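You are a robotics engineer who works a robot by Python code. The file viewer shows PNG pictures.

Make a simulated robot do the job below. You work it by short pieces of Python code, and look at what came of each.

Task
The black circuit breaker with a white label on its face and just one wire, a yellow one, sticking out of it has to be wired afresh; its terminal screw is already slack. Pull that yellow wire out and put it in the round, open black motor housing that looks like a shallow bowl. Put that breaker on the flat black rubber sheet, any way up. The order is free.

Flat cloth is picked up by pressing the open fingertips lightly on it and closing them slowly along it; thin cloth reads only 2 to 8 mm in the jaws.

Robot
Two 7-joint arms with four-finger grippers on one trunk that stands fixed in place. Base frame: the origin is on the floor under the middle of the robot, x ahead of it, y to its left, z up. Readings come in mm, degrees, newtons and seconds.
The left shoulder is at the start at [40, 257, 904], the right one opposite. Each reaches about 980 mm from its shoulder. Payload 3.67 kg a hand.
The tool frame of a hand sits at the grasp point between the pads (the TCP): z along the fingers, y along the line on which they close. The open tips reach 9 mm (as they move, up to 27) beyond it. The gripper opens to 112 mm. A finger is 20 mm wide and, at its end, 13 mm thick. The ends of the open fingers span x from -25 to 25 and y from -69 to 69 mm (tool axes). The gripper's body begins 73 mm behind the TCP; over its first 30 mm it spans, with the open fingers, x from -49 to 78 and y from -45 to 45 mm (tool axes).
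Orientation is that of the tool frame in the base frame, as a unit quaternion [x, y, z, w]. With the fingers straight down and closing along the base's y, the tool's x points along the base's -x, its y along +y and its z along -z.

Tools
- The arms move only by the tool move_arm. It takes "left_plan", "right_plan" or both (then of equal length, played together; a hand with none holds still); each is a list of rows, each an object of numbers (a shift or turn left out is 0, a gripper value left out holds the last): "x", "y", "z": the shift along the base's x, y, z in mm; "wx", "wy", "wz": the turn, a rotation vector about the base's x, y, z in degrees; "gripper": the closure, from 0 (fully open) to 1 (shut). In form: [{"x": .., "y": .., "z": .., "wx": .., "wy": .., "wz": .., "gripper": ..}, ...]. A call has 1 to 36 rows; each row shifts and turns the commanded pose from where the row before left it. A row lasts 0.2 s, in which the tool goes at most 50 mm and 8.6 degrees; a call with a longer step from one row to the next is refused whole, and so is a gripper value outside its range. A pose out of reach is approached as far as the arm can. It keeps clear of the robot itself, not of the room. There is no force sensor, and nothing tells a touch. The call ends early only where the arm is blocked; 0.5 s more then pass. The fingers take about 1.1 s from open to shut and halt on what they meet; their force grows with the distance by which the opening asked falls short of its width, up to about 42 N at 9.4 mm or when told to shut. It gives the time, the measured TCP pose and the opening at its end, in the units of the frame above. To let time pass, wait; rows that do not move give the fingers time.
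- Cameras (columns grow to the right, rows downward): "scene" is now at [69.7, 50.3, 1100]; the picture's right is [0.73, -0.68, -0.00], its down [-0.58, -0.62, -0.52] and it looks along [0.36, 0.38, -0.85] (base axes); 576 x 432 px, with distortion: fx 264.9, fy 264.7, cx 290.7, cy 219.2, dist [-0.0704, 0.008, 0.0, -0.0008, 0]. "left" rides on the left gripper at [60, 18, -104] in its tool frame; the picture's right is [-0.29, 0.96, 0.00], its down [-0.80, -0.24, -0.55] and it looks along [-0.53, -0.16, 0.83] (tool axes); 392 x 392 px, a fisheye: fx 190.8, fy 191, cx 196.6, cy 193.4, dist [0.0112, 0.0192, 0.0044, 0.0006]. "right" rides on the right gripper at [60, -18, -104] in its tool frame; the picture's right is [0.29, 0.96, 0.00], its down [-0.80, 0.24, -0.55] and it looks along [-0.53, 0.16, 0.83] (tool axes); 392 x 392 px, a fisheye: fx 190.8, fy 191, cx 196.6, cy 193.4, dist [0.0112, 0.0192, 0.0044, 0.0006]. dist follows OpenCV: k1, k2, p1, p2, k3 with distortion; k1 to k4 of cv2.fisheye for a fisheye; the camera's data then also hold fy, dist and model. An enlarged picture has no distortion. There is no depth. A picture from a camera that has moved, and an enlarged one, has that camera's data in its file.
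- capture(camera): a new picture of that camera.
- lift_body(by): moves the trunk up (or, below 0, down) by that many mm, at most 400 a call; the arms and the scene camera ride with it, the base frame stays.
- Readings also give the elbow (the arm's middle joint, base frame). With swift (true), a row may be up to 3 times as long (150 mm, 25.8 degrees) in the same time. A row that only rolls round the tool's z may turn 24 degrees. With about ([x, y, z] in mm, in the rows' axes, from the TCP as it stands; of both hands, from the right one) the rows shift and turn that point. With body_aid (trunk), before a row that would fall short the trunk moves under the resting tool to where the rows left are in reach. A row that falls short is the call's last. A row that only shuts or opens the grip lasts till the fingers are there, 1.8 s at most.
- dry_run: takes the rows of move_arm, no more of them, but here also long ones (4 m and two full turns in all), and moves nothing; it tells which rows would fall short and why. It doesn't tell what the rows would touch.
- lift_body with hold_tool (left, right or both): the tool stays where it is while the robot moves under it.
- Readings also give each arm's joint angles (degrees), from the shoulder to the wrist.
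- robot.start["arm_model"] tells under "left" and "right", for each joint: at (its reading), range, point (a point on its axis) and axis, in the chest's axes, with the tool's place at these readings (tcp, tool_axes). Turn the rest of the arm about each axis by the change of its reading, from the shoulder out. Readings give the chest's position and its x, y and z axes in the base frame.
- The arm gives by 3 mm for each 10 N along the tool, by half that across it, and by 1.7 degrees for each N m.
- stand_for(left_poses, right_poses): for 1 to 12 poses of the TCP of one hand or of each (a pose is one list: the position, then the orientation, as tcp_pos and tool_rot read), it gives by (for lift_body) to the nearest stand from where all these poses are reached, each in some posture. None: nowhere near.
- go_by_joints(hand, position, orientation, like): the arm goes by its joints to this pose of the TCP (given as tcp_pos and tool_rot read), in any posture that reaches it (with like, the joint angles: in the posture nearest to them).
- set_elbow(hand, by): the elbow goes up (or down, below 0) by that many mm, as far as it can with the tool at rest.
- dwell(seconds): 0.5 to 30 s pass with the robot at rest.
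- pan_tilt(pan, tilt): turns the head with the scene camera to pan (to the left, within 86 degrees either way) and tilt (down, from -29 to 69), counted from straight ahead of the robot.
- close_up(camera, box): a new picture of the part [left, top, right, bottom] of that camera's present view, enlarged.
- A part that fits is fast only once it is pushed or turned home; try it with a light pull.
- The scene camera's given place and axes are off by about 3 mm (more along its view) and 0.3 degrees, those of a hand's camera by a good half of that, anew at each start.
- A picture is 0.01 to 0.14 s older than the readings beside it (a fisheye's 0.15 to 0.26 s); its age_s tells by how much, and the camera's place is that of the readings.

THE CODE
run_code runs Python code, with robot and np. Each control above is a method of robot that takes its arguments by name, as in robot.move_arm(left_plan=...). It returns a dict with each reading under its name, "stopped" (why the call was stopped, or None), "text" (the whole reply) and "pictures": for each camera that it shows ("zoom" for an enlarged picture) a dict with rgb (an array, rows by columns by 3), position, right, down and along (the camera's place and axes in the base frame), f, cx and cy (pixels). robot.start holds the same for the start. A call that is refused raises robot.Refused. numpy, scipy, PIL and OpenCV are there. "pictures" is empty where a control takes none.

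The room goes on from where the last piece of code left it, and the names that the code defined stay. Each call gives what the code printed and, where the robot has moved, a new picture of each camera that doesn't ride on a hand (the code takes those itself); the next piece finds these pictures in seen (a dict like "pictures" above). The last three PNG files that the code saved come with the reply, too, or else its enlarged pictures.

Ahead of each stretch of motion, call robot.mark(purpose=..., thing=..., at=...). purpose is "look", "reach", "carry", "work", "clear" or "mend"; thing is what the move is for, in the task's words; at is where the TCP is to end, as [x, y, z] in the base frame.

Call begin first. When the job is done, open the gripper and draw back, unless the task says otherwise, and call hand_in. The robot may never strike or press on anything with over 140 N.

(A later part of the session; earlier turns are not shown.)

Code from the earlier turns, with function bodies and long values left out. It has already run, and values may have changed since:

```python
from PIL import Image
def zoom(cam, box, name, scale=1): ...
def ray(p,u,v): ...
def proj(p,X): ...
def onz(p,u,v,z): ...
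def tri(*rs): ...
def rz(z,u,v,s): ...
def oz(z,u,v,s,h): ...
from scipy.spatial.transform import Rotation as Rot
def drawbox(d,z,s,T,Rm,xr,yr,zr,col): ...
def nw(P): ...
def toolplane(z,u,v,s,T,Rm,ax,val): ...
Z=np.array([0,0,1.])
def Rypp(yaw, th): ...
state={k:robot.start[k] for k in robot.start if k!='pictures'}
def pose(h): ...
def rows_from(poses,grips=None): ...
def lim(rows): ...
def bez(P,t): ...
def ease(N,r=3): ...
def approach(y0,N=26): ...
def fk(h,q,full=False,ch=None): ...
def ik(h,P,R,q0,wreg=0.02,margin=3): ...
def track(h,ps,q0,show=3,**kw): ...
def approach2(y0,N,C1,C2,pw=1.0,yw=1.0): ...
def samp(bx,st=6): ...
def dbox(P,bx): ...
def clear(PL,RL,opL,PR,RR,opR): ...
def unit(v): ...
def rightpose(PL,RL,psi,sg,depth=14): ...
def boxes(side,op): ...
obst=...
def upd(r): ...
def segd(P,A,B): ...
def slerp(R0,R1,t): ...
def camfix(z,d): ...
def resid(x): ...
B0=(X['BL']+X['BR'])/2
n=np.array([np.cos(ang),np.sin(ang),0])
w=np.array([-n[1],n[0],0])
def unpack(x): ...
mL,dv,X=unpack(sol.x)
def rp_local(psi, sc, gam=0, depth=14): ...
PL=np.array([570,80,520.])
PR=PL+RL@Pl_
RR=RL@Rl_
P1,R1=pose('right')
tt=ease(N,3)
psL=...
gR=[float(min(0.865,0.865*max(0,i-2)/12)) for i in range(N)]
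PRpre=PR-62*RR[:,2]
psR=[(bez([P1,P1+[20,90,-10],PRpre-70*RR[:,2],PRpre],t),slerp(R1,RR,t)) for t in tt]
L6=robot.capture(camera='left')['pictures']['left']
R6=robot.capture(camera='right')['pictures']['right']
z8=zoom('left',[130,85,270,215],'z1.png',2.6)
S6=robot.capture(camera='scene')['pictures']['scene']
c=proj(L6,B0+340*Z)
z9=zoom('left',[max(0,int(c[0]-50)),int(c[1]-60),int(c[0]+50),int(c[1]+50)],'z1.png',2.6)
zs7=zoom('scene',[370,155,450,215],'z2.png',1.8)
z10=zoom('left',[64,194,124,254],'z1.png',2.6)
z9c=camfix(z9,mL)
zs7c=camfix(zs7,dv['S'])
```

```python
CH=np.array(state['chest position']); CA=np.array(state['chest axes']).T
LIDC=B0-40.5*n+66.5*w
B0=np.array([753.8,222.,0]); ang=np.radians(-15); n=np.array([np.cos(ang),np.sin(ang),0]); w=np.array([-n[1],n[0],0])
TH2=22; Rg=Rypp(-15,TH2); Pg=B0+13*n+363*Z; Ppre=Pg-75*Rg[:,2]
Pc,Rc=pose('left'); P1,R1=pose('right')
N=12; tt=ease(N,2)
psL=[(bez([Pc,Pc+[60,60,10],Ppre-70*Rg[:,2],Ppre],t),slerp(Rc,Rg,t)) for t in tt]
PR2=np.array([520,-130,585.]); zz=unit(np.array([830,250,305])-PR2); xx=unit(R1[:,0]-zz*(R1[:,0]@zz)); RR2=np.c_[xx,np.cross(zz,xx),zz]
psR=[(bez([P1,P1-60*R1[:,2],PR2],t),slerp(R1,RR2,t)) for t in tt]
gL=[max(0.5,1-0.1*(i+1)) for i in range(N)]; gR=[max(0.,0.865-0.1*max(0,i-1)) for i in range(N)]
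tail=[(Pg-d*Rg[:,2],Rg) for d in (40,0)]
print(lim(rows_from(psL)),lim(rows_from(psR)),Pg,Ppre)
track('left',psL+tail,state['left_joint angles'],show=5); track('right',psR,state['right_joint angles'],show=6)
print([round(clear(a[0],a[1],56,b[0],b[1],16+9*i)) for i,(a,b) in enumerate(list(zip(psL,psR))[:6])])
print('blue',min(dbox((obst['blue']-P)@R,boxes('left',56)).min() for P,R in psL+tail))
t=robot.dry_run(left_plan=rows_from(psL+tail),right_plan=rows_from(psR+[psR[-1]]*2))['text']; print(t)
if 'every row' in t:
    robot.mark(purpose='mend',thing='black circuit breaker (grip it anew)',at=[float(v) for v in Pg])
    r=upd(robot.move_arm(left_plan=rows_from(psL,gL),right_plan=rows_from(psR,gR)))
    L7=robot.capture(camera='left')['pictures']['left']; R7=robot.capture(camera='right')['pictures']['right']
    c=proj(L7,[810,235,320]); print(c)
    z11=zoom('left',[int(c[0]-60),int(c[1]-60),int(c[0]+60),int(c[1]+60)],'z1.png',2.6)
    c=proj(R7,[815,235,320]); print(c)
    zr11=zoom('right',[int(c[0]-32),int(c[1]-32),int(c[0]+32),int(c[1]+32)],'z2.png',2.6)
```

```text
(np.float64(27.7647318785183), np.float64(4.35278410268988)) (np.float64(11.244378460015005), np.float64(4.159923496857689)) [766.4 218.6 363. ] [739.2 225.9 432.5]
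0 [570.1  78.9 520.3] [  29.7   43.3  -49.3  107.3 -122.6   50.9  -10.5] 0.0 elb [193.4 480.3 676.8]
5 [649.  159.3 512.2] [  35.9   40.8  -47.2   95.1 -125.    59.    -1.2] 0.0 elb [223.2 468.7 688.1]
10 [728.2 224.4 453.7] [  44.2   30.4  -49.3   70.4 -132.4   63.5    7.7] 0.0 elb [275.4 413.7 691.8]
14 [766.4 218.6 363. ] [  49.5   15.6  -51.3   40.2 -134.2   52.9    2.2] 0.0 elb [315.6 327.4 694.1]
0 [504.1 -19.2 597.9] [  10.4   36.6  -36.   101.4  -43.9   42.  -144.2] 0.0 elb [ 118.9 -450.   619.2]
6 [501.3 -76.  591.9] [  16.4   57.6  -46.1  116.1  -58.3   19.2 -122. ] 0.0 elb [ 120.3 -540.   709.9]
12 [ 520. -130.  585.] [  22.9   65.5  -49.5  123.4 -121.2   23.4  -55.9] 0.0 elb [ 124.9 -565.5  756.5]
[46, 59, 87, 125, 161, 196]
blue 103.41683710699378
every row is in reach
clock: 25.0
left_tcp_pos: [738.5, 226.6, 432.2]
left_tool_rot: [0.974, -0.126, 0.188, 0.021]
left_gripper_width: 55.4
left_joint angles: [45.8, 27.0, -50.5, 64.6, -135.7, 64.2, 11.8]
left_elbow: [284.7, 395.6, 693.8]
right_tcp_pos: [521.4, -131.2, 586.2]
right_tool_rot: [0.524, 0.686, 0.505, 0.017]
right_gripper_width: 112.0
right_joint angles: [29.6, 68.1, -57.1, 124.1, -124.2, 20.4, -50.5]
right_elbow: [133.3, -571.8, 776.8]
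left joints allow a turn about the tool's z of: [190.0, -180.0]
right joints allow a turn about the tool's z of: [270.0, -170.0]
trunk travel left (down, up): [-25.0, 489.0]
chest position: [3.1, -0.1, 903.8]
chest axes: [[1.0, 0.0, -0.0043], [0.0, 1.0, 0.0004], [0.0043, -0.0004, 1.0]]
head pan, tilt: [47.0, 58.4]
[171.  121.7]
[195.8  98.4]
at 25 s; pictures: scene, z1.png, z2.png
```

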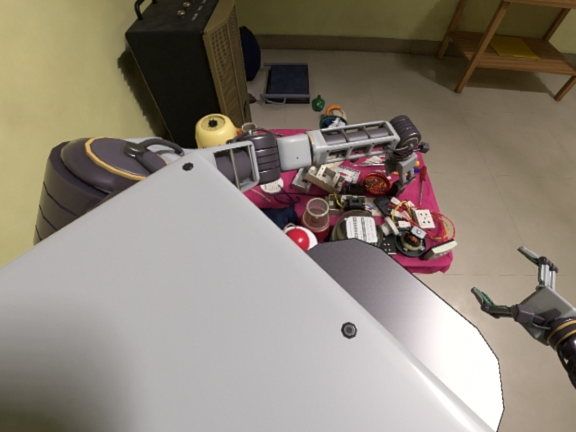

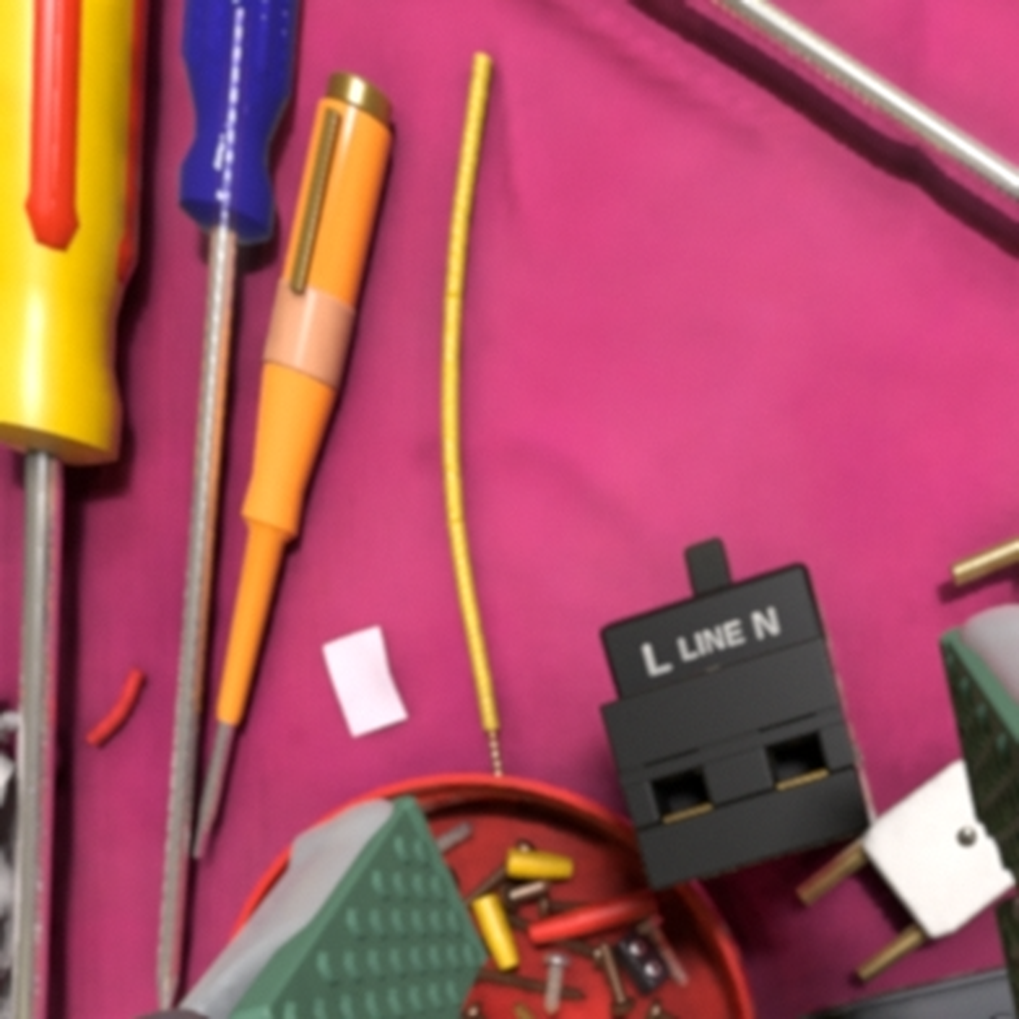

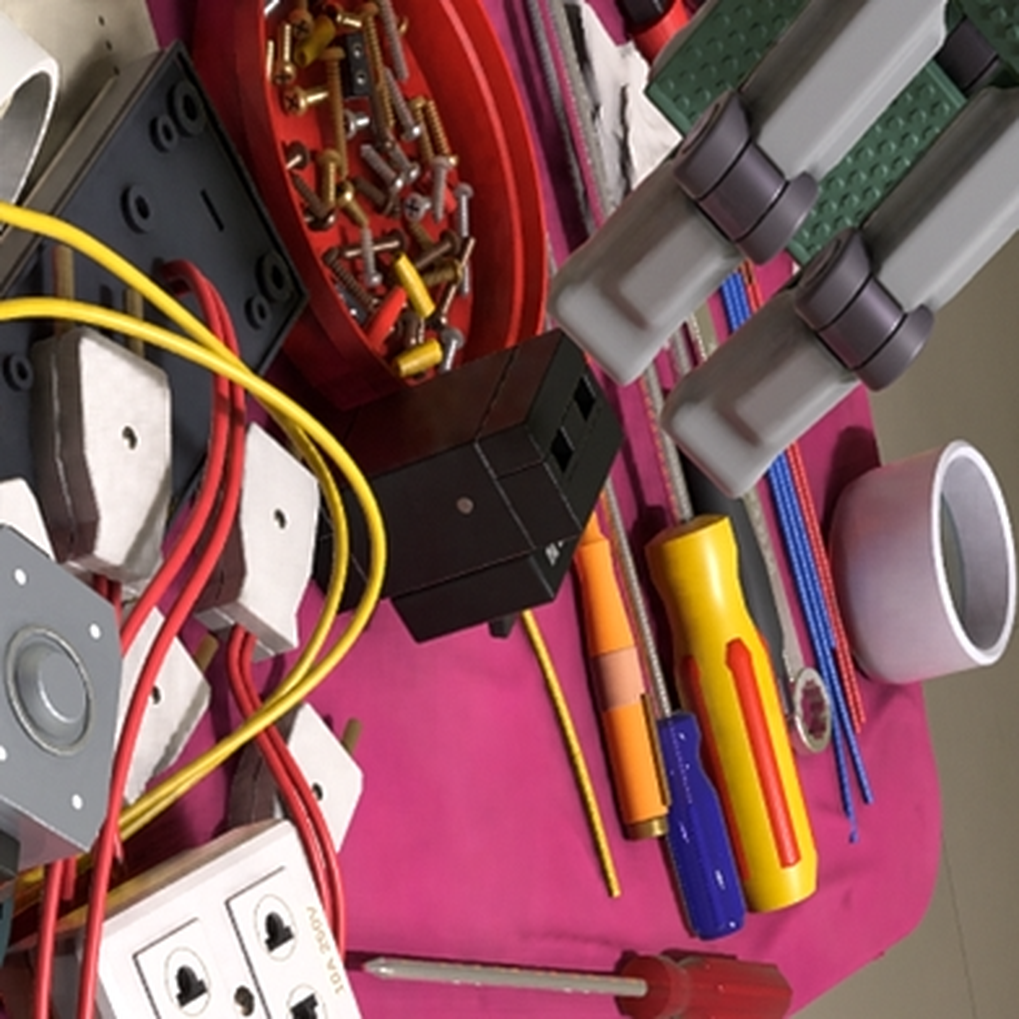

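```python
z11c=camfix(z11,mL); zr11c=camfix(zr11,dv['R0']); z10c=camfix(z10,mL)
cs={}
for k,a,b,c in [('BR',(868,831),(557,593),(543,448)),('BL',(654,890),(419,786),(563,332)),('FL',(601,710),(299,661),(623,432)),('FR',(837,658),(443,475),(586,528))]:
    cs[k]=oz(z11c,*a,2.6,371.3)
    print(k,cs[k],tri(rz(z11c,*a,2.6),rz(z10c,*b,2.6)),tri(rz(z11c,*a,2.6),rz(zr11c,*c,2.6)))
print([nw(v) for v in cs.values()], np.degrees(np.arctan2(*(cs['BL']-cs['BR'])[[1,0]]))-90)
print('raised',nw(oz(z11c,601,630,2.6,357)),nw(oz(z11c,806,564,2.6,357)))
print('wire tip',tri(rz(z11c,483,55,2.6),rz(z10c,230,189,2.6),rz(zr11c,615,895,2.6)))
print('seam2',tri(rz(z11c,453,296,2.6),rz(z10c,288,386,2.6)))
wpix=[(483,55),(465,180),(453,296),(450,410),(457,522),(473,630),(491,729),(499,773)]
WT=np.array([oz(z11c,*q,2.6,305) for q in wpix]); print(WT)
print('paper',oz(z11c,365,682,2.6,306),'tester tip',oz(z11c,198,857,2.6,306))
print('lid',[oz(z11c,*q,2.6,325) for q in [(350,800),(480,772),(600,800),(745,975)]],LIDC)
```

```text
BR [748.7 207.6 371.3] (array([749., 207., 372.]), [0.6869675742667564, 0.6869675742666608]) (array([751.7, 204.8, 371.5]), [4.09629514878919, 4.09629514878914])
BL [756.9 238.4 371.3] (array([757.2, 237.9, 371.4]), [0.5774997258593335, 0.5774997258592478]) (array([758.6, 237.8, 366.8]), [1.999145444917124, 1.999145444917108])
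FL [782.2 232.  371.3] (array([782.5, 231.4, 371.4]), [0.6193320521962338, 0.6193320521963708]) (array([783.6, 231.7, 368.2]), [1.1176311634578162, 1.1176311634581206])
FR [771.1 200.  371.3] (array([771.1, 199.5, 373.8]), [0.6593519799681662, 0.65935197996817]) (array([772.5, 198.8, 370.8]), [1.7980701104009558, 1.7980701104010357])
[array([ -1.2, -15.2, 371.3]), array([ -1.2,  16.7, 371.3]), array([ 24.9,  17. , 371.3]), array([ 22.4, -16.7, 371.3])] -15.004399400547626
raised [ 37.8  16.4 357. ] [ 38.  -15.5 357. ]
wire tip (array([902.6, 202. , 299.4]), [0.852002141550883, 0.5903720590979576, 0.6021898817324324])
seam2 (array([871.4, 227.6, 302.1]), [0.35533708511483064, 0.3553370851150858])
[[898.3 202.3 305. ]
 [884.1 215.5 305. ]
 [869.8 227.6 305. ]
 [854.3 238.5 305. ]
 [837.5 248.  305. ]
 [819.7 255.9 305. ]
 [802.5 262.8 305. ]
 [794.7 265.9 305. ]]
paper [822.6 279.5 306. ] tester tip [812.7 329.5 306. ]
lid [array([801.3, 287.9, 325. ]), array([792.9, 263.9, 325. ]), array([777.5, 247.4, 325. ]), array([737.2, 240.4, 325. ])] [748.  293.5   0. ]
at 25 s; pictures: none, as the robot has not moved
```

```python
B0=B0-1.2*n+0.6*w
Pg=B0+13.5*n+363*Z
Pc,Rc=pose('left')
ps=[(Pc+(Pg-Pc)*t,slerp(Rc,Rg,t)) for t in (0,.2,.5,.75,.92,1)]
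rows=rows_from(ps)+[dict(x=0,gripper=0.62),dict(x=0,gripper=0.70),dict(x=0,gripper=0.78),dict(x=0),dict(x=0)]
robot.mark(purpose='reach',thing='black circuit breaker',at=[float(v) for v in Pg])
r=upd(robot.move_arm(left_plan=rows)); print(Pg,nw(pose('left')[0]))
L8=robot.capture(camera='left')['pictures']['left']
z12=zoom('left',[130,85,270,215],'z1.png',2.6)
c=proj(R7,[775,225,350]); zr12=zoom('right',[int(c[0]-32),int(c[1]-32),int(c[0]+32),int(c[1]+32)],'z2.png',2.6)
```

```text
clock: 28.0
left_tcp_pos: [765.9, 220.1, 361.0]
left_tool_rot: [0.973, -0.129, 0.19, 0.027]
left_gripper_width: 33.0
left_joint angles: [48.9, 16.7, -51.7, 41.9, -133.7, 52.9, 2.4]
left_elbow: [310.9, 337.7, 693.0]
right_tcp_pos: [521.0, -130.7, 586.6]
right_tool_rot: [0.523, 0.687, 0.504, 0.017]
right_gripper_width: 112.0
right_joint angles: [29.6, 68.0, -57.0, 124.2, -124.3, 20.4, -50.3]
right_elbow: [133.3, -571.8, 776.8]
left joints allow a turn about the tool's z of: [180.0, -180.0]
trunk travel left (down, up): [-25.0, 489.0]
chest position: [3.3, -0.3, 903.8]
chest axes: [[1.0, 0.0, -0.0045], [0.0, 1.0, 0.0006], [0.0045, -0.0006, 1.0]]
head pan, tilt: [47.0, 58.4]
[765.8 219.4 363. ] [ 13.4   0.7 361. ]
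at 28 s; pictures: scene, z1.png, z2.png
```

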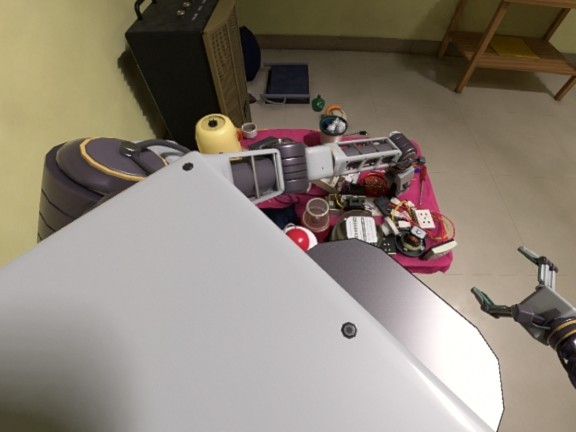

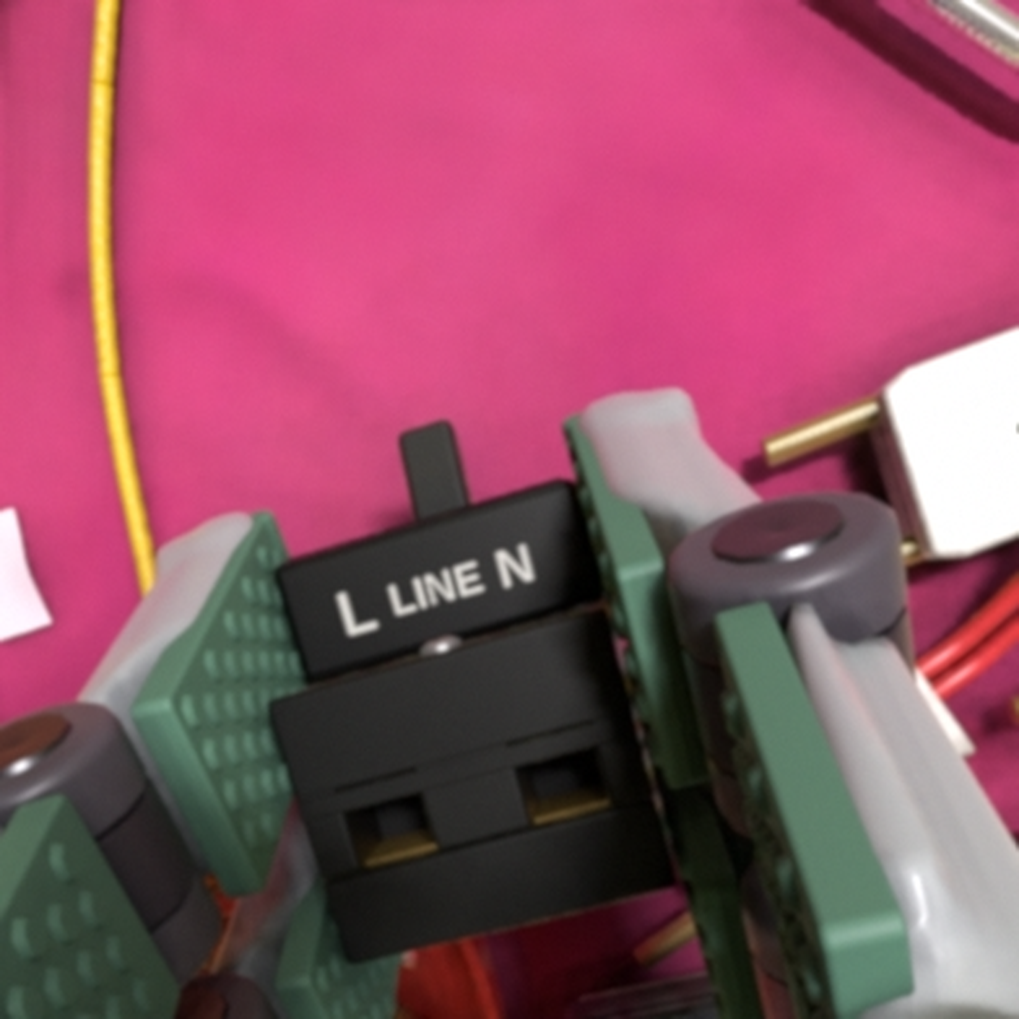

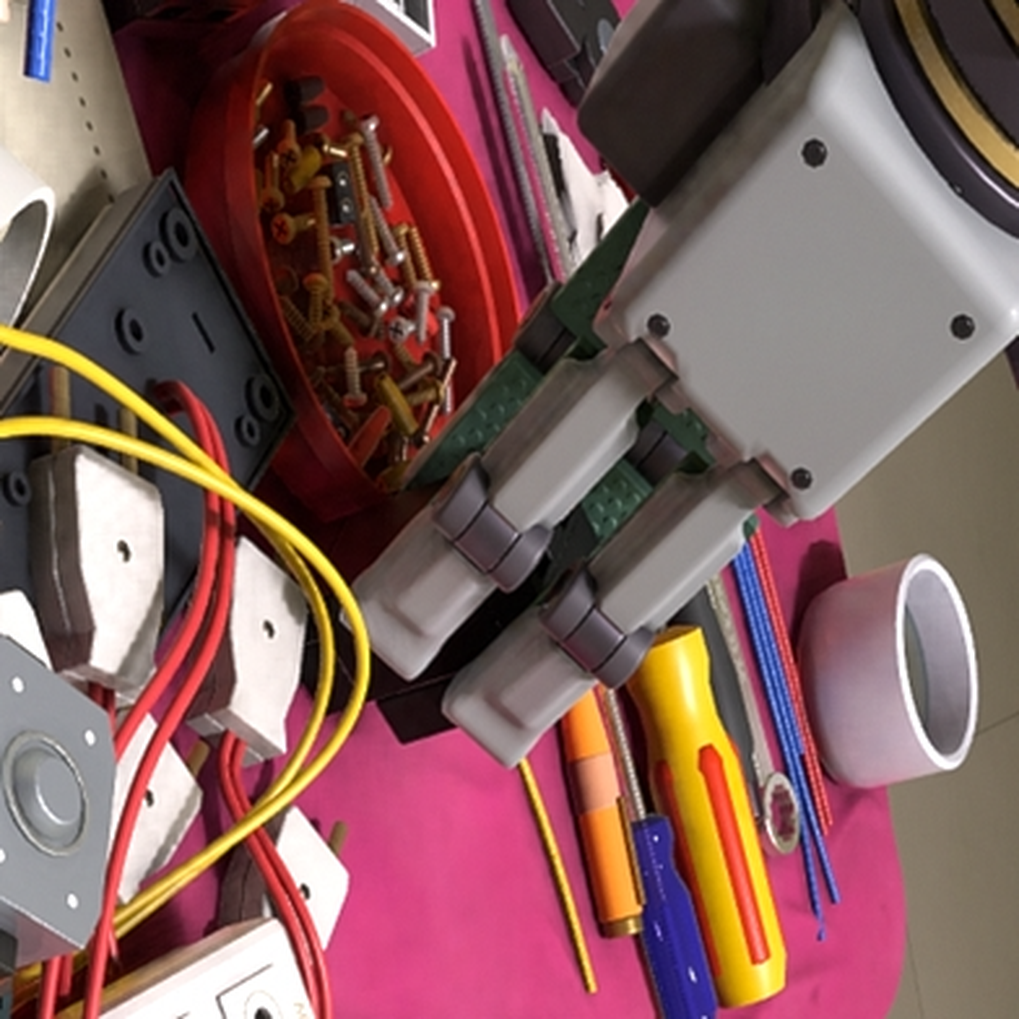

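```python
Pgr,Rgr=pose('left')
robot.mark(purpose='carry',thing='black circuit breaker to the rubber sheet',at=[590.,660.,365.])
r=upd(robot.move_arm(left_plan=[dict(z=4),dict(z=10),dict(z=16,x=-1),dict(z=10,x=-1)]))
z13=zoom('left',[130,85,270,215],'z1.png',2.6)
zr13=zoom('right',[int(c[0]-32),int(c[1]-32),int(c[0]+32),int(c[1]+32)],'z2.png',2.6)
```

```text
clock: 29.3
left_tcp_pos: [763.8, 220.9, 403.1]
left_tool_rot: [0.973, -0.129, 0.189, 0.025]
left_gripper_width: 33.0
left_joint angles: [48.9, 21.0, -51.8, 51.6, -134.1, 58.5, 6.5]
left_elbow: [307.5, 356.3, 696.6]
right_tcp_pos: [521.1, -130.8, 586.5]
right_tool_rot: [0.523, 0.686, 0.505, 0.018]
right_gripper_width: 112.0
right_joint angles: [29.6, 68.0, -57.0, 124.2, -124.3, 20.4, -50.3]
right_elbow: [133.3, -571.8, 776.8]
left joints allow a turn about the tool's z of: [180.0, -180.0]
trunk travel left (down, up): [-25.0, 489.0]
chest position: [3.3, -0.2, 903.8]
chest axes: [[1.0, 0.0, -0.0046], [0.0, 1.0, 0.0006], [0.0046, -0.0006, 1.0]]
head pan, tilt: [47.0, 58.4]
at 29 s; pictures: scene, z1.png, z2.png
```

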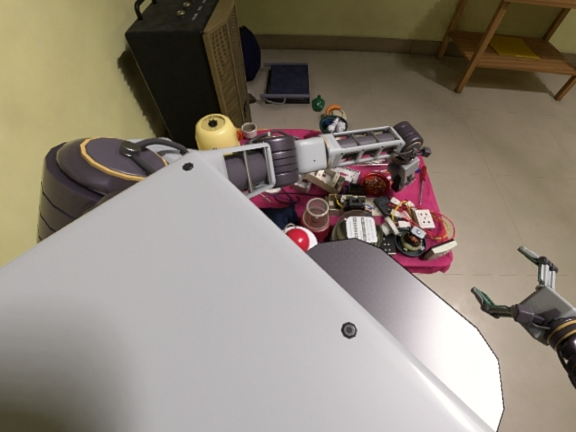

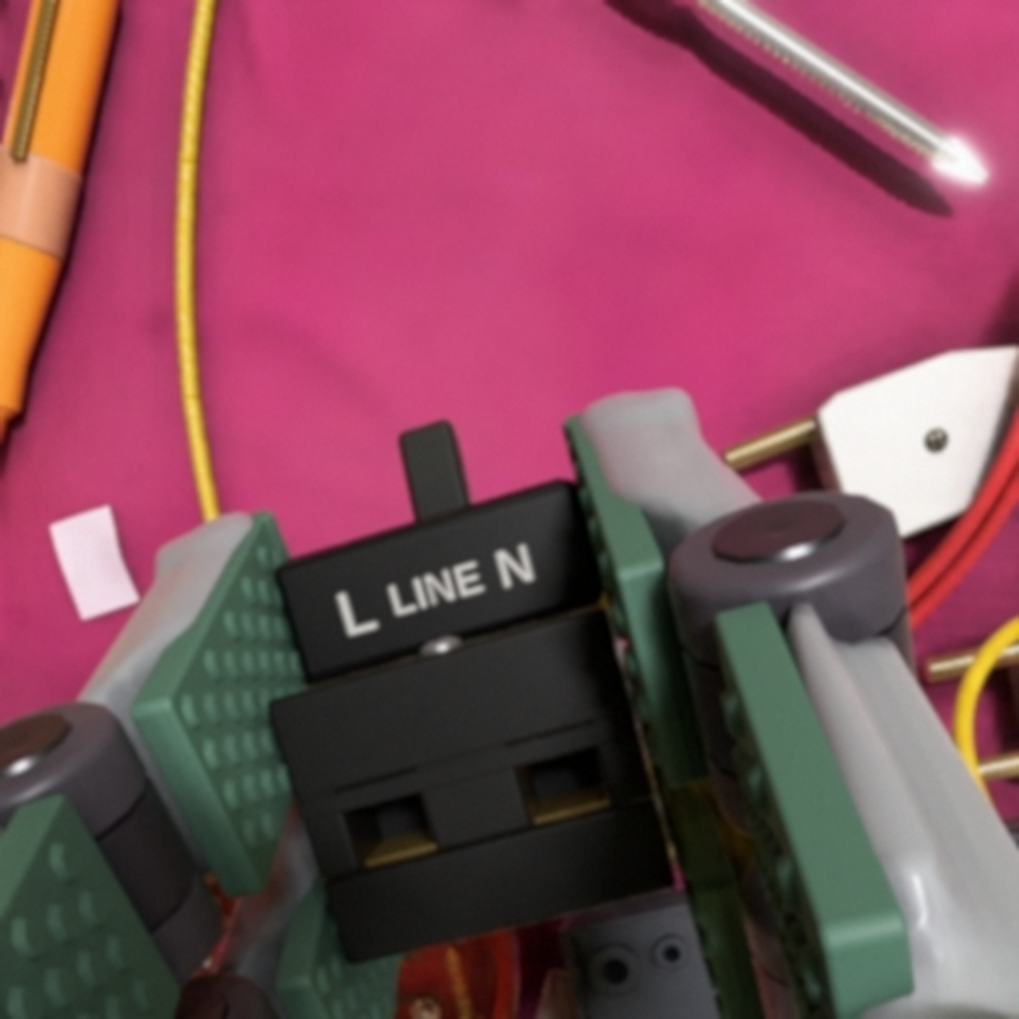

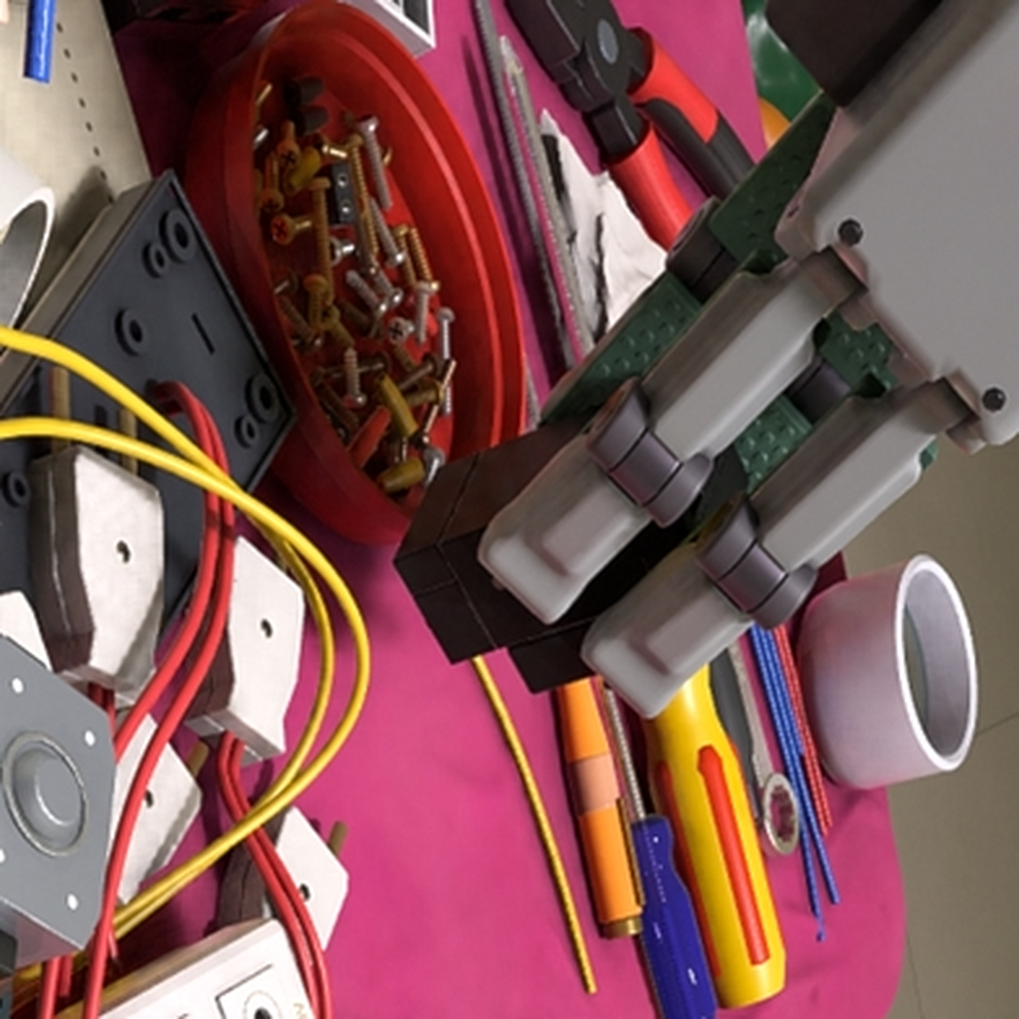

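```python
CH=np.array(state['chest position']); CA=np.array(state['chest axes']).T
Pc,Rc=pose('left')
def Rz(a): return Rot.from_rotvec([0,0,np.radians(a)]).as_matrix()
Pp=np.array([590,655,364.]); Pa=Pp+[0,0,28]
N=18; tt=ease(N,3)
ps=[(bez([Pc,Pc+[-15,10,130],np.array([690,420,530.]),Pa+[15,-20,150],Pa],t),Rz(40*t)@Rc) for t in tt]
print(lim(rows_from(ps))); print(np.array([p for p,_ in ps])[::2])
print('blue',min(dbox((obst['blue']-P)@R,boxes('left',33)).min() for P,R in ps))
track('left',ps+[(Pp,ps[-1][1])],state['left_joint angles'],show=5)
t=robot.dry_run(left_plan=rows_from(ps+[(Pp,ps[-1][1])]))['text']; print(t)
if 'every row' in t:
    robot.mark(purpose='carry',thing='black circuit breaker to the rubber sheet',at=[float(v) for v in Pp])
    r=upd(robot.move_arm(left_plan=rows_from(ps)))
    L9=robot.capture(camera='left')['pictures']['left']; Image.fromarray(L9['rgb']).resize((900,900),Image.LANCZOS).save('left.png')
    S9=robot.capture(camera='scene')['pictures']['scene']; c=proj(S9,Pp+[0,0,-30])
    zs9=zoom('scene',[int(c[0]-44),int(c[1]-33),int(c[0]+44),int(c[1]+33)],'z2.png',1.8)
```

```text
(np.float64(43.027561098232034), np.float64(2.5925925925925966))
[[763.8 220.9 403.1]
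 [759.7 226.3 429.6]
 [745.6 257.8 472.8]
 [723.6 315.4 501.5]
 [696.5 388.9 515.3]
 [666.8 469.  515.7]
 [637.3 545.9 502. ]
 [611.5 609.5 471. ]
 [594.6 647.1 422.5]
 [590.  655.  392. ]]
blue 115.3494758883678
0 [763.8 220.9 403.1] [  49.2   20.4  -51.8   50.2 -134.    58.2    6. ] 0.0 elb [309.6 355.1 698.7]
5 [735.4 284.  489.2] [  46.6   33.7  -47.8   71.5 -134.7   69.8   19.9] 0.0 elb [277.3 431.6 710.3]
10 [666.8 469.  515.7] [  36.3   54.7  -38.9   82.5 -126.6   68.8   23.8] 0.0 elb [190.9 531.3 742.6]
15 [601.3 632.9 447.6] [  25.1   63.2  -34.8   72.1 -119.6   55.8   22.1] 0.0 elb [139.  561.6 758. ]
19 [590. 655. 364.] [  25.    55.9  -36.5   59.3 -122.1   48.4   20.8] 0.0 elb [153.9 536.7 723.1]
every row is in reach
clock: 33.9
left_tcp_pos: [590.7, 652.4, 392.4]
left_tool_rot: [0.959, 0.21, 0.185, -0.041]
left_gripper_width: 33.0
left_joint angles: [23.1, 59.2, -34.0, 65.2, -122.3, 51.6, 22.9]
left_elbow: [142.8, 546.9, 733.2]
right_tcp_pos: [520.0, -130.8, 587.1]
right_tool_rot: [0.523, 0.687, 0.504, 0.018]
right_gripper_width: 112.0
right_joint angles: [29.7, 68.1, -57.0, 124.2, -124.0, 20.5, -50.5]
right_elbow: [133.6, -572.9, 776.9]
left joints allow a turn about the tool's z of: [200.0, -170.0]
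trunk travel left (down, up): [-25.0, 489.0]
chest position: [2.1, 2.1, 902.6]
chest axes: [[1.0, 0.0, -0.0036], [0.0, 1.0, -0.001], [0.0036, 0.001, 1.0]]
head pan, tilt: [47.0, 58.4]
at 34 s; pictures: scene, left.png, z2.png
```

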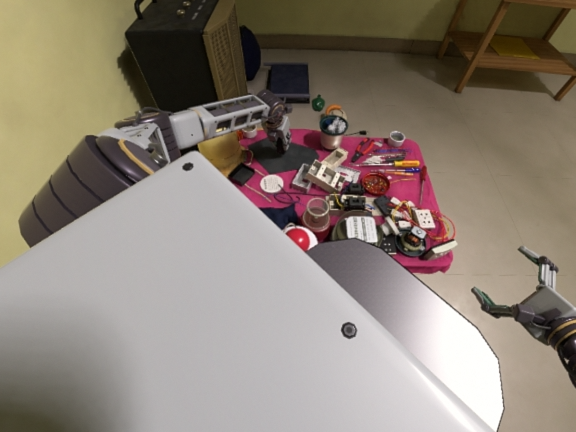

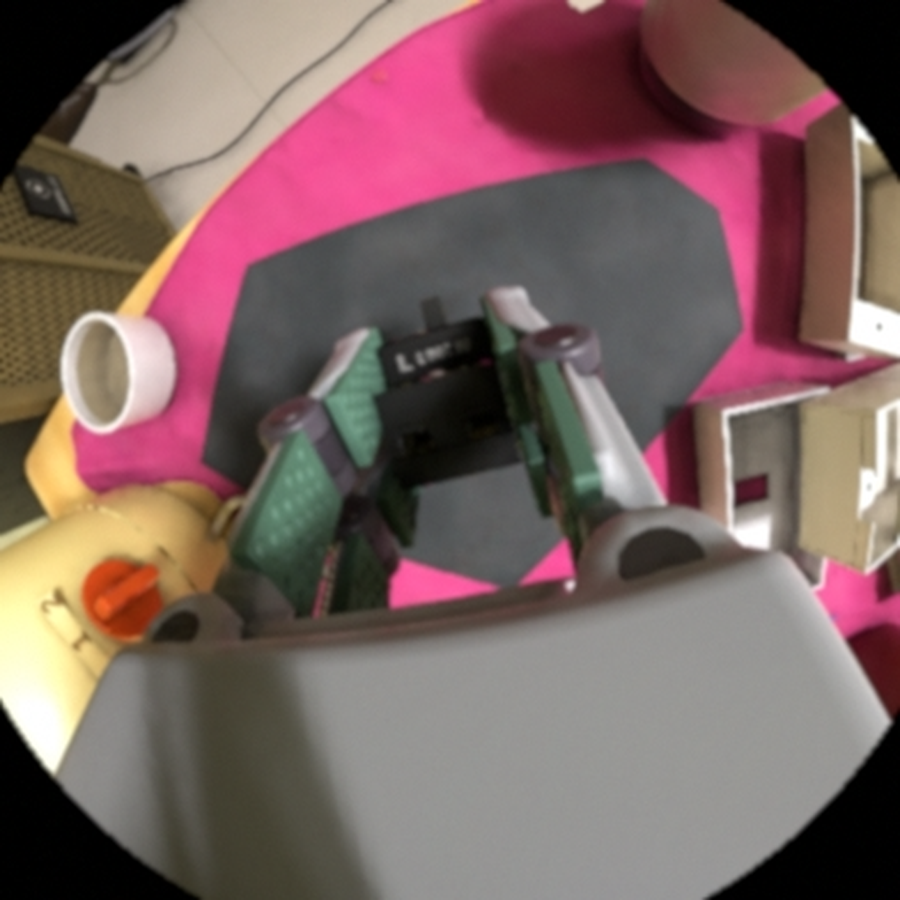

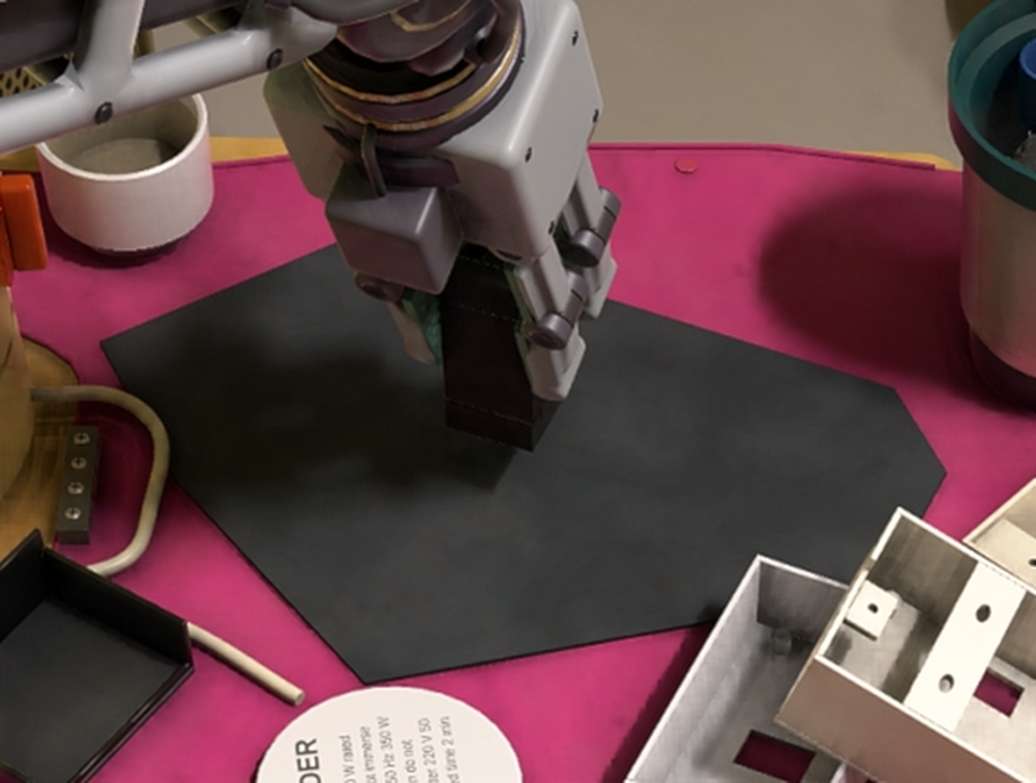

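```python
zs9c=camfix(zs9,dv['S']); L9c=camfix(L9,mL); s9=900/392
for a,b in [((895,389),(645,160)),((946,474),(718,211)),((101,342),(203,460)),((365,681),(512,587))]:
    print(tri(rz(zs9c,*a,1.8),rz(L9c,*b,s9)))
Pc,Rc=pose('left'); print('tilt of breaker',np.degrees(np.arccos((Rc@Rgr.T@Z)[2])))
dz=362.5-Pc[2]
robot.mark(purpose='carry',thing='black circuit breaker onto the rubber sheet',at=[float(Pc[0]),float(Pc[1]),362.5])
r=upd(robot.move_arm(left_plan=[dict(z=float(dz*f)) for f in (.3,.33,.2,.11,.06)]))
c=proj(S9,Pp+[0,0,-40]); zs10=zoom('scene',[int(c[0]-24),int(c[1]-18),int(c[0]+24),int(c[1]+18)],'z2.png',1.8)
z14=zoom('left',[130,85,270,215],'z1.png',2.6)
```

```text
(array([717.8, 587.5, 306. ]), [0.23599169003537626, 0.23599169003530976])
(array([702. , 546.4, 305. ]), [0.22352040182626493, 0.2235204018263409])
(array([524.8, 804.1, 302.9]), [1.3431791620507072, 1.3431791620506277])
(array([489.1, 614.3, 303.9]), [0.9050650916711225, 0.9050650916712228])
tilt of breaker 0.376117087191601
clock: 35.1
left_tcp_pos: [591.5, 653.0, 363.3]
left_tool_rot: [0.959, 0.21, 0.185, -0.04]
left_gripper_width: 33.0
left_joint angles: [24.0, 56.1, -35.0, 60.5, -122.8, 49.2, 20.8]
left_elbow: [149.2, 536.3, 719.6]
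right_tcp_pos: [519.9, -130.8, 587.3]
right_tool_rot: [0.523, 0.687, 0.504, 0.019]
right_gripper_width: 112.0
right_joint angles: [29.7, 68.1, -57.0, 124.2, -124.0, 20.5, -50.4]
right_elbow: [133.6, -572.9, 776.9]
left joints allow a turn about the tool's z of: [200.0, -170.0]
trunk travel left (down, up): [-25.0, 489.0]
chest position: [1.9, 1.9, 902.6]
chest axes: [[1.0, 0.0, -0.0034], [0.0, 1.0, -0.0008], [0.0034, 0.0008, 1.0]]
head pan, tilt: [47.0, 58.4]
at 35 s; pictures: scene, z2.png, z1.png
```

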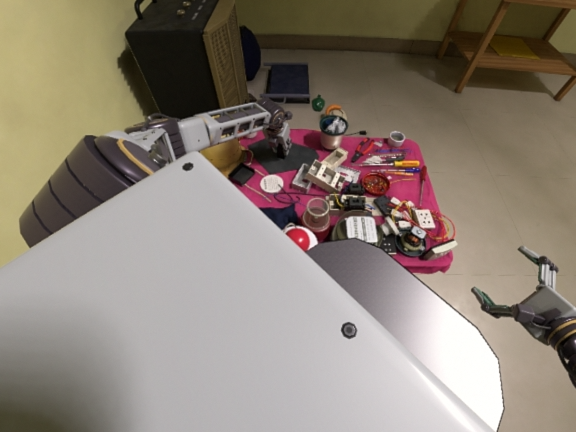

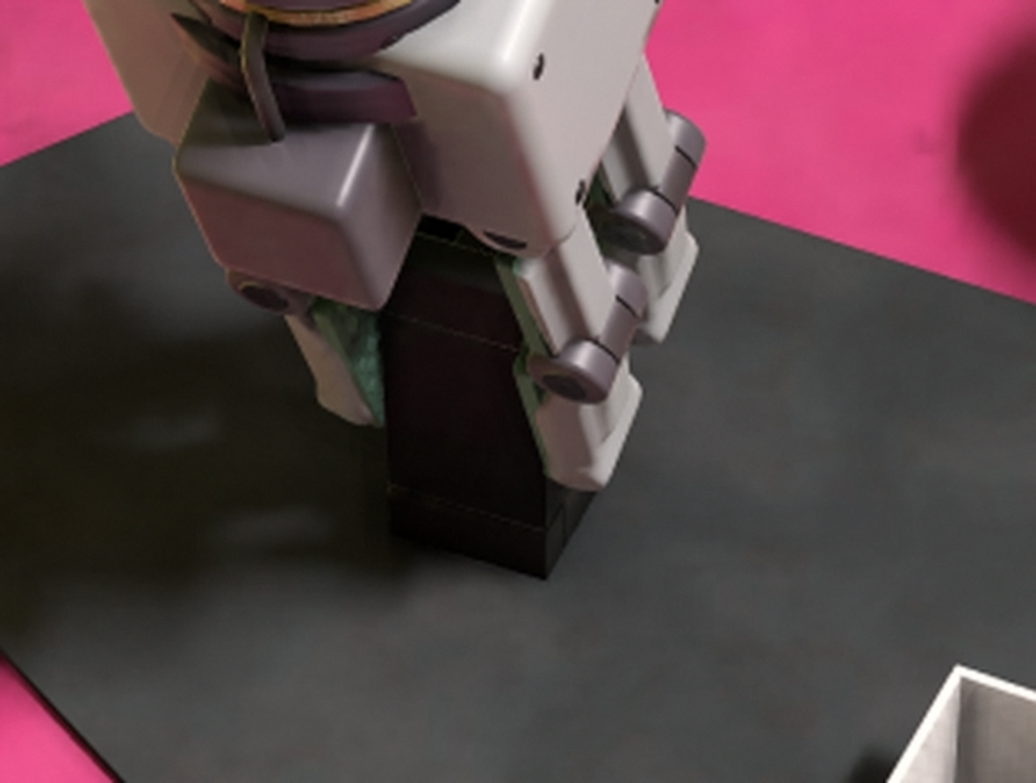

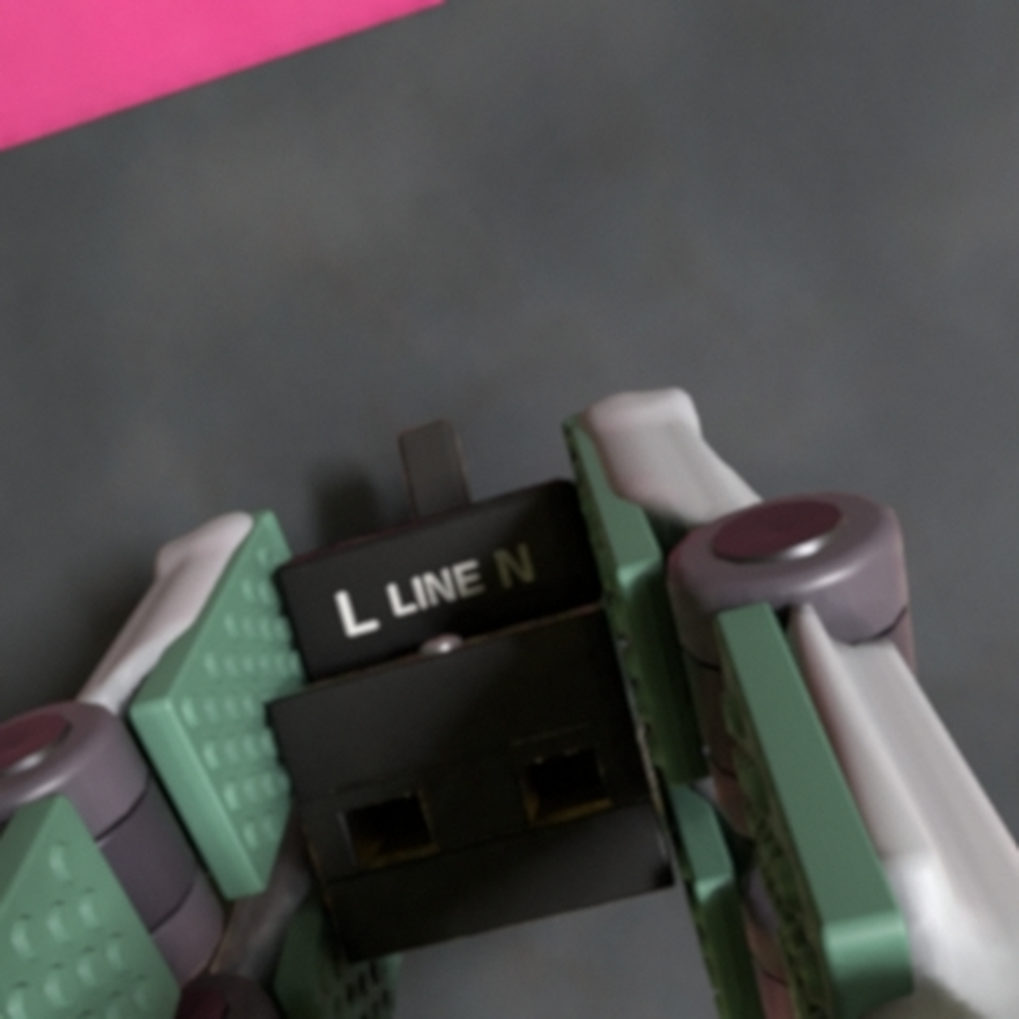

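```python
CH=np.array(state['chest position']); CA=np.array(state['chest axes']).T
print('closed tip',toolplane(camfix(z8,mL),412,472,2.6,np.array([570.1,78.9,520.3]),Rot.from_quat([0.824,-0.43,0.326,0.173]).as_matrix(),0,24.5),toolplane(z8,412,472,2.6,np.array([570.1,78.9,520.3]),Rot.from_quat([0.824,-0.43,0.326,0.173]).as_matrix(),0,24))
YW=-20; ang=np.radians(YW); n=np.array([np.cos(ang),np.sin(ang),0]); w=np.array([-n[1],n[0],0])
G=np.array([821.,255.4,303.]); B0=G*[1,1,0]
print('paper',[nw(oz(z11c,*q,2.6,304)) for q in [(323,645),(380,627),(407,717),(355,737)]])
print('wire',[nw(p) for p in WT],'lid',nw(LIDC))
rim=np.array([LIDC+[54.5*np.cos(a),54.5*np.sin(a),325] for a in np.linspace(0,6.28,200)])
CH0=CH.copy(); CH=np.array([3.3,-.3,903.3-25]); CA=np.array([[1,0,-.0046],[0,1,.0006],[.0046,-.0006,1]]).T
for th in (41,43,45,47):
    Rw=Rypp(YW,th); Pw=G-Rw@np.array([-25,0,25])
    q,e=ik('left',Pw,Rw,[49,20,-52,45,-134,50,5]); f=fk('left',q,True)
    print(th,Pw,q,round(e,1),'elb',f[2][3],'blue',round(segd(obst['blue'][0],f[2][3],f[2][5])),'lid',round(dbox((rim-Pw)@Rw,boxes('left',14)).min(),1))
    print(robot.stand_for(left_poses=[[float(v) for v in np.r_[Pw,Rot.from_matrix(Rw).as_quat()]]])['text'])
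```

```text
closed tip [24.5 -1.5 24. ] [24.  -0.9 28.4]
paper [array([  2. ,  30.7, 304. ]), array([  3. ,  18.5, 304. ]), array([-14.4,  17.2, 304. ]), array([-16.1,  28.7, 304. ])]
wire [array([ 90.8, -23.4, 305. ]), array([ 72.9, -15.9, 305. ]), array([ 55.4,  -9.4, 305. ]), array([ 37.1,  -4.5, 305. ]), array([ 18. ,  -1.3, 305. ]), array([ -1.4,  -0. , 305. ]), array([-19.9,   0.6, 305. ]), array([-28.4,   0.9, 305. ])] lid [-81.6  10.8   0. ]
41 [823.3 254.6 338.3] [  50.5   12.6  -42.3   24.4 -117.4   29.9  -29.8] 0.0 elb [323.9 311.3 675.9] blue 90 lid 6.0
by: None
43 [822.2 255.  338.3] [  48.7   14.   -42.6   27.6 -116.6   28.2  -29.5] 0.0 elb [316.3 319.9 668.1] blue 82 lid 4.8
by: None
45 [821.  255.4 338.4] [  47.1   15.1  -42.5   30.  -115.5   26.4  -30.1] 0.0 elb [309.6 326.5 661.7] blue 74 lid 3.6
by: None
47 [819.8 255.8 338.3] [  45.7   15.9  -42.2   31.8 -114.1   24.6  -31.3] 0.0 elb [303.5 331.6 656. ] blue 67 lid 2.4
by: None
at 35 s; pictures: scene
```

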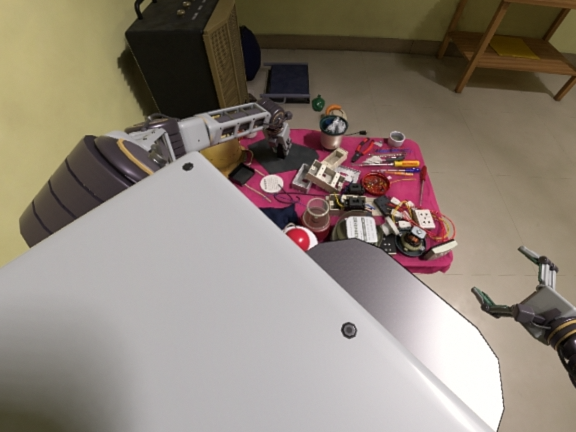

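```python
Pc,Rc=pose('left')
def path_to(Pw,Rw,N=18):
    Pa=Pw+[-12,4,45]
    return [(bez([Pc,Pc+[-10,-5,170],np.array([680,430,520.]),Pa+[-50,30,110],Pa],t),slerp(Rc,Rw,np.clip((t-.12)/.88,0,1))) for t in ease(N,3)]+[(Pw+[-6,2,22],Rw),(Pw,Rw)]
for th in (41,45,49,53):
  for up in (0,25):
    Rw=Rypp(YW,th); Pw=G-Rw@np.array([-25,0,25])+[0,0,up]
    print(th,up,robot.stand_for(left_poses=[[float(v) for v in np.r_[Pw,Rot.from_matrix(Rw).as_quat()]]])['text'],'|',robot.dry_run(left_plan=rows_from(path_to(Pw,Rw)))['text'])
```

```text
41 0 by: None | left hand would fall short: row 20 (row 20: the arm is stretched; short by 7.0 mm and 0.0 degrees; no clear posture reaches the last pose from here; with body_aid the robot looks for a place from which the rows are in reach)
41 25 by: None | every row is in reach
45 0 by: None | every row is in reach
45 25 by: None | every row is in reach
49 0 by: None | every row is in reach
49 25 by: None | every row is in reach
53 0 by: None | every row is in reach
53 25 by: None | every row is in reach
at 35 s; pictures: scene
```

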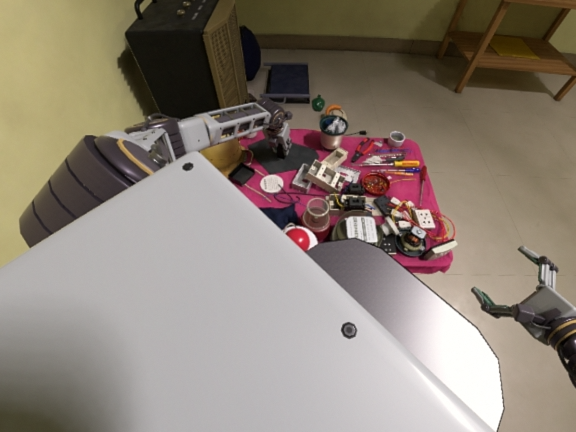

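```python
Pc,Rc=pose('left')
THW=42; Rw=Rypp(YW,THW); Pw=G-Rw@np.array([-25,0,25])
Pa=Pw+[0,0,58]-4*n
robot.mark(purpose='clear',thing='black circuit breaker',at=[float(v) for v in Pc+[-8,-4,60]])
up=[Pc+np.array(v) for v in ([0,0,0],[-1,-.5,10],[-4,-2,32],[-8,-4,62])]
r=upd(robot.move_arm(left_plan=[dict(x=0,gripper=0.66),dict(x=0,gripper=0.55),dict(x=0,gripper=0.5)]+rows_from([(p,Rc) for p in up])))
L10=robot.capture(camera='left')['pictures']['left']
c=proj(S9,Pp+[0,0,-20]); zs11=zoom('scene',[int(c[0]-44),int(c[1]-33),int(c[0]+44),int(c[1]+33)],'z2.png',1.8)
```

```text
clock: 37.5
left_tcp_pos: [581.3, 647.0, 424.1]
left_tool_rot: [0.959, 0.209, 0.188, -0.041]
left_gripper_width: 56.3
left_joint angles: [20.5, 64.2, -33.1, 72.8, -121.1, 53.3, 27.0]
left_elbow: [125.4, 565.5, 756.8]
right_tcp_pos: [520.1, -130.9, 586.9]
right_tool_rot: [0.523, 0.687, 0.503, 0.018]
right_gripper_width: 112.0
right_joint angles: [29.7, 68.0, -57.1, 124.2, -124.0, 20.5, -50.5]
right_elbow: [133.6, -572.9, 776.9]
left joints allow a turn about the tool's z of: [200.0, -170.0]
trunk travel left (down, up): [-25.0, 489.0]
chest position: [2.0, 2.1, 902.6]
chest axes: [[1.0, -0.0001, -0.0036], [0.0001, 1.0, -0.001], [0.0036, 0.001, 1.0]]
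head pan, tilt: [47.0, 58.4]
at 37 s; pictures: scene, z2.png
```

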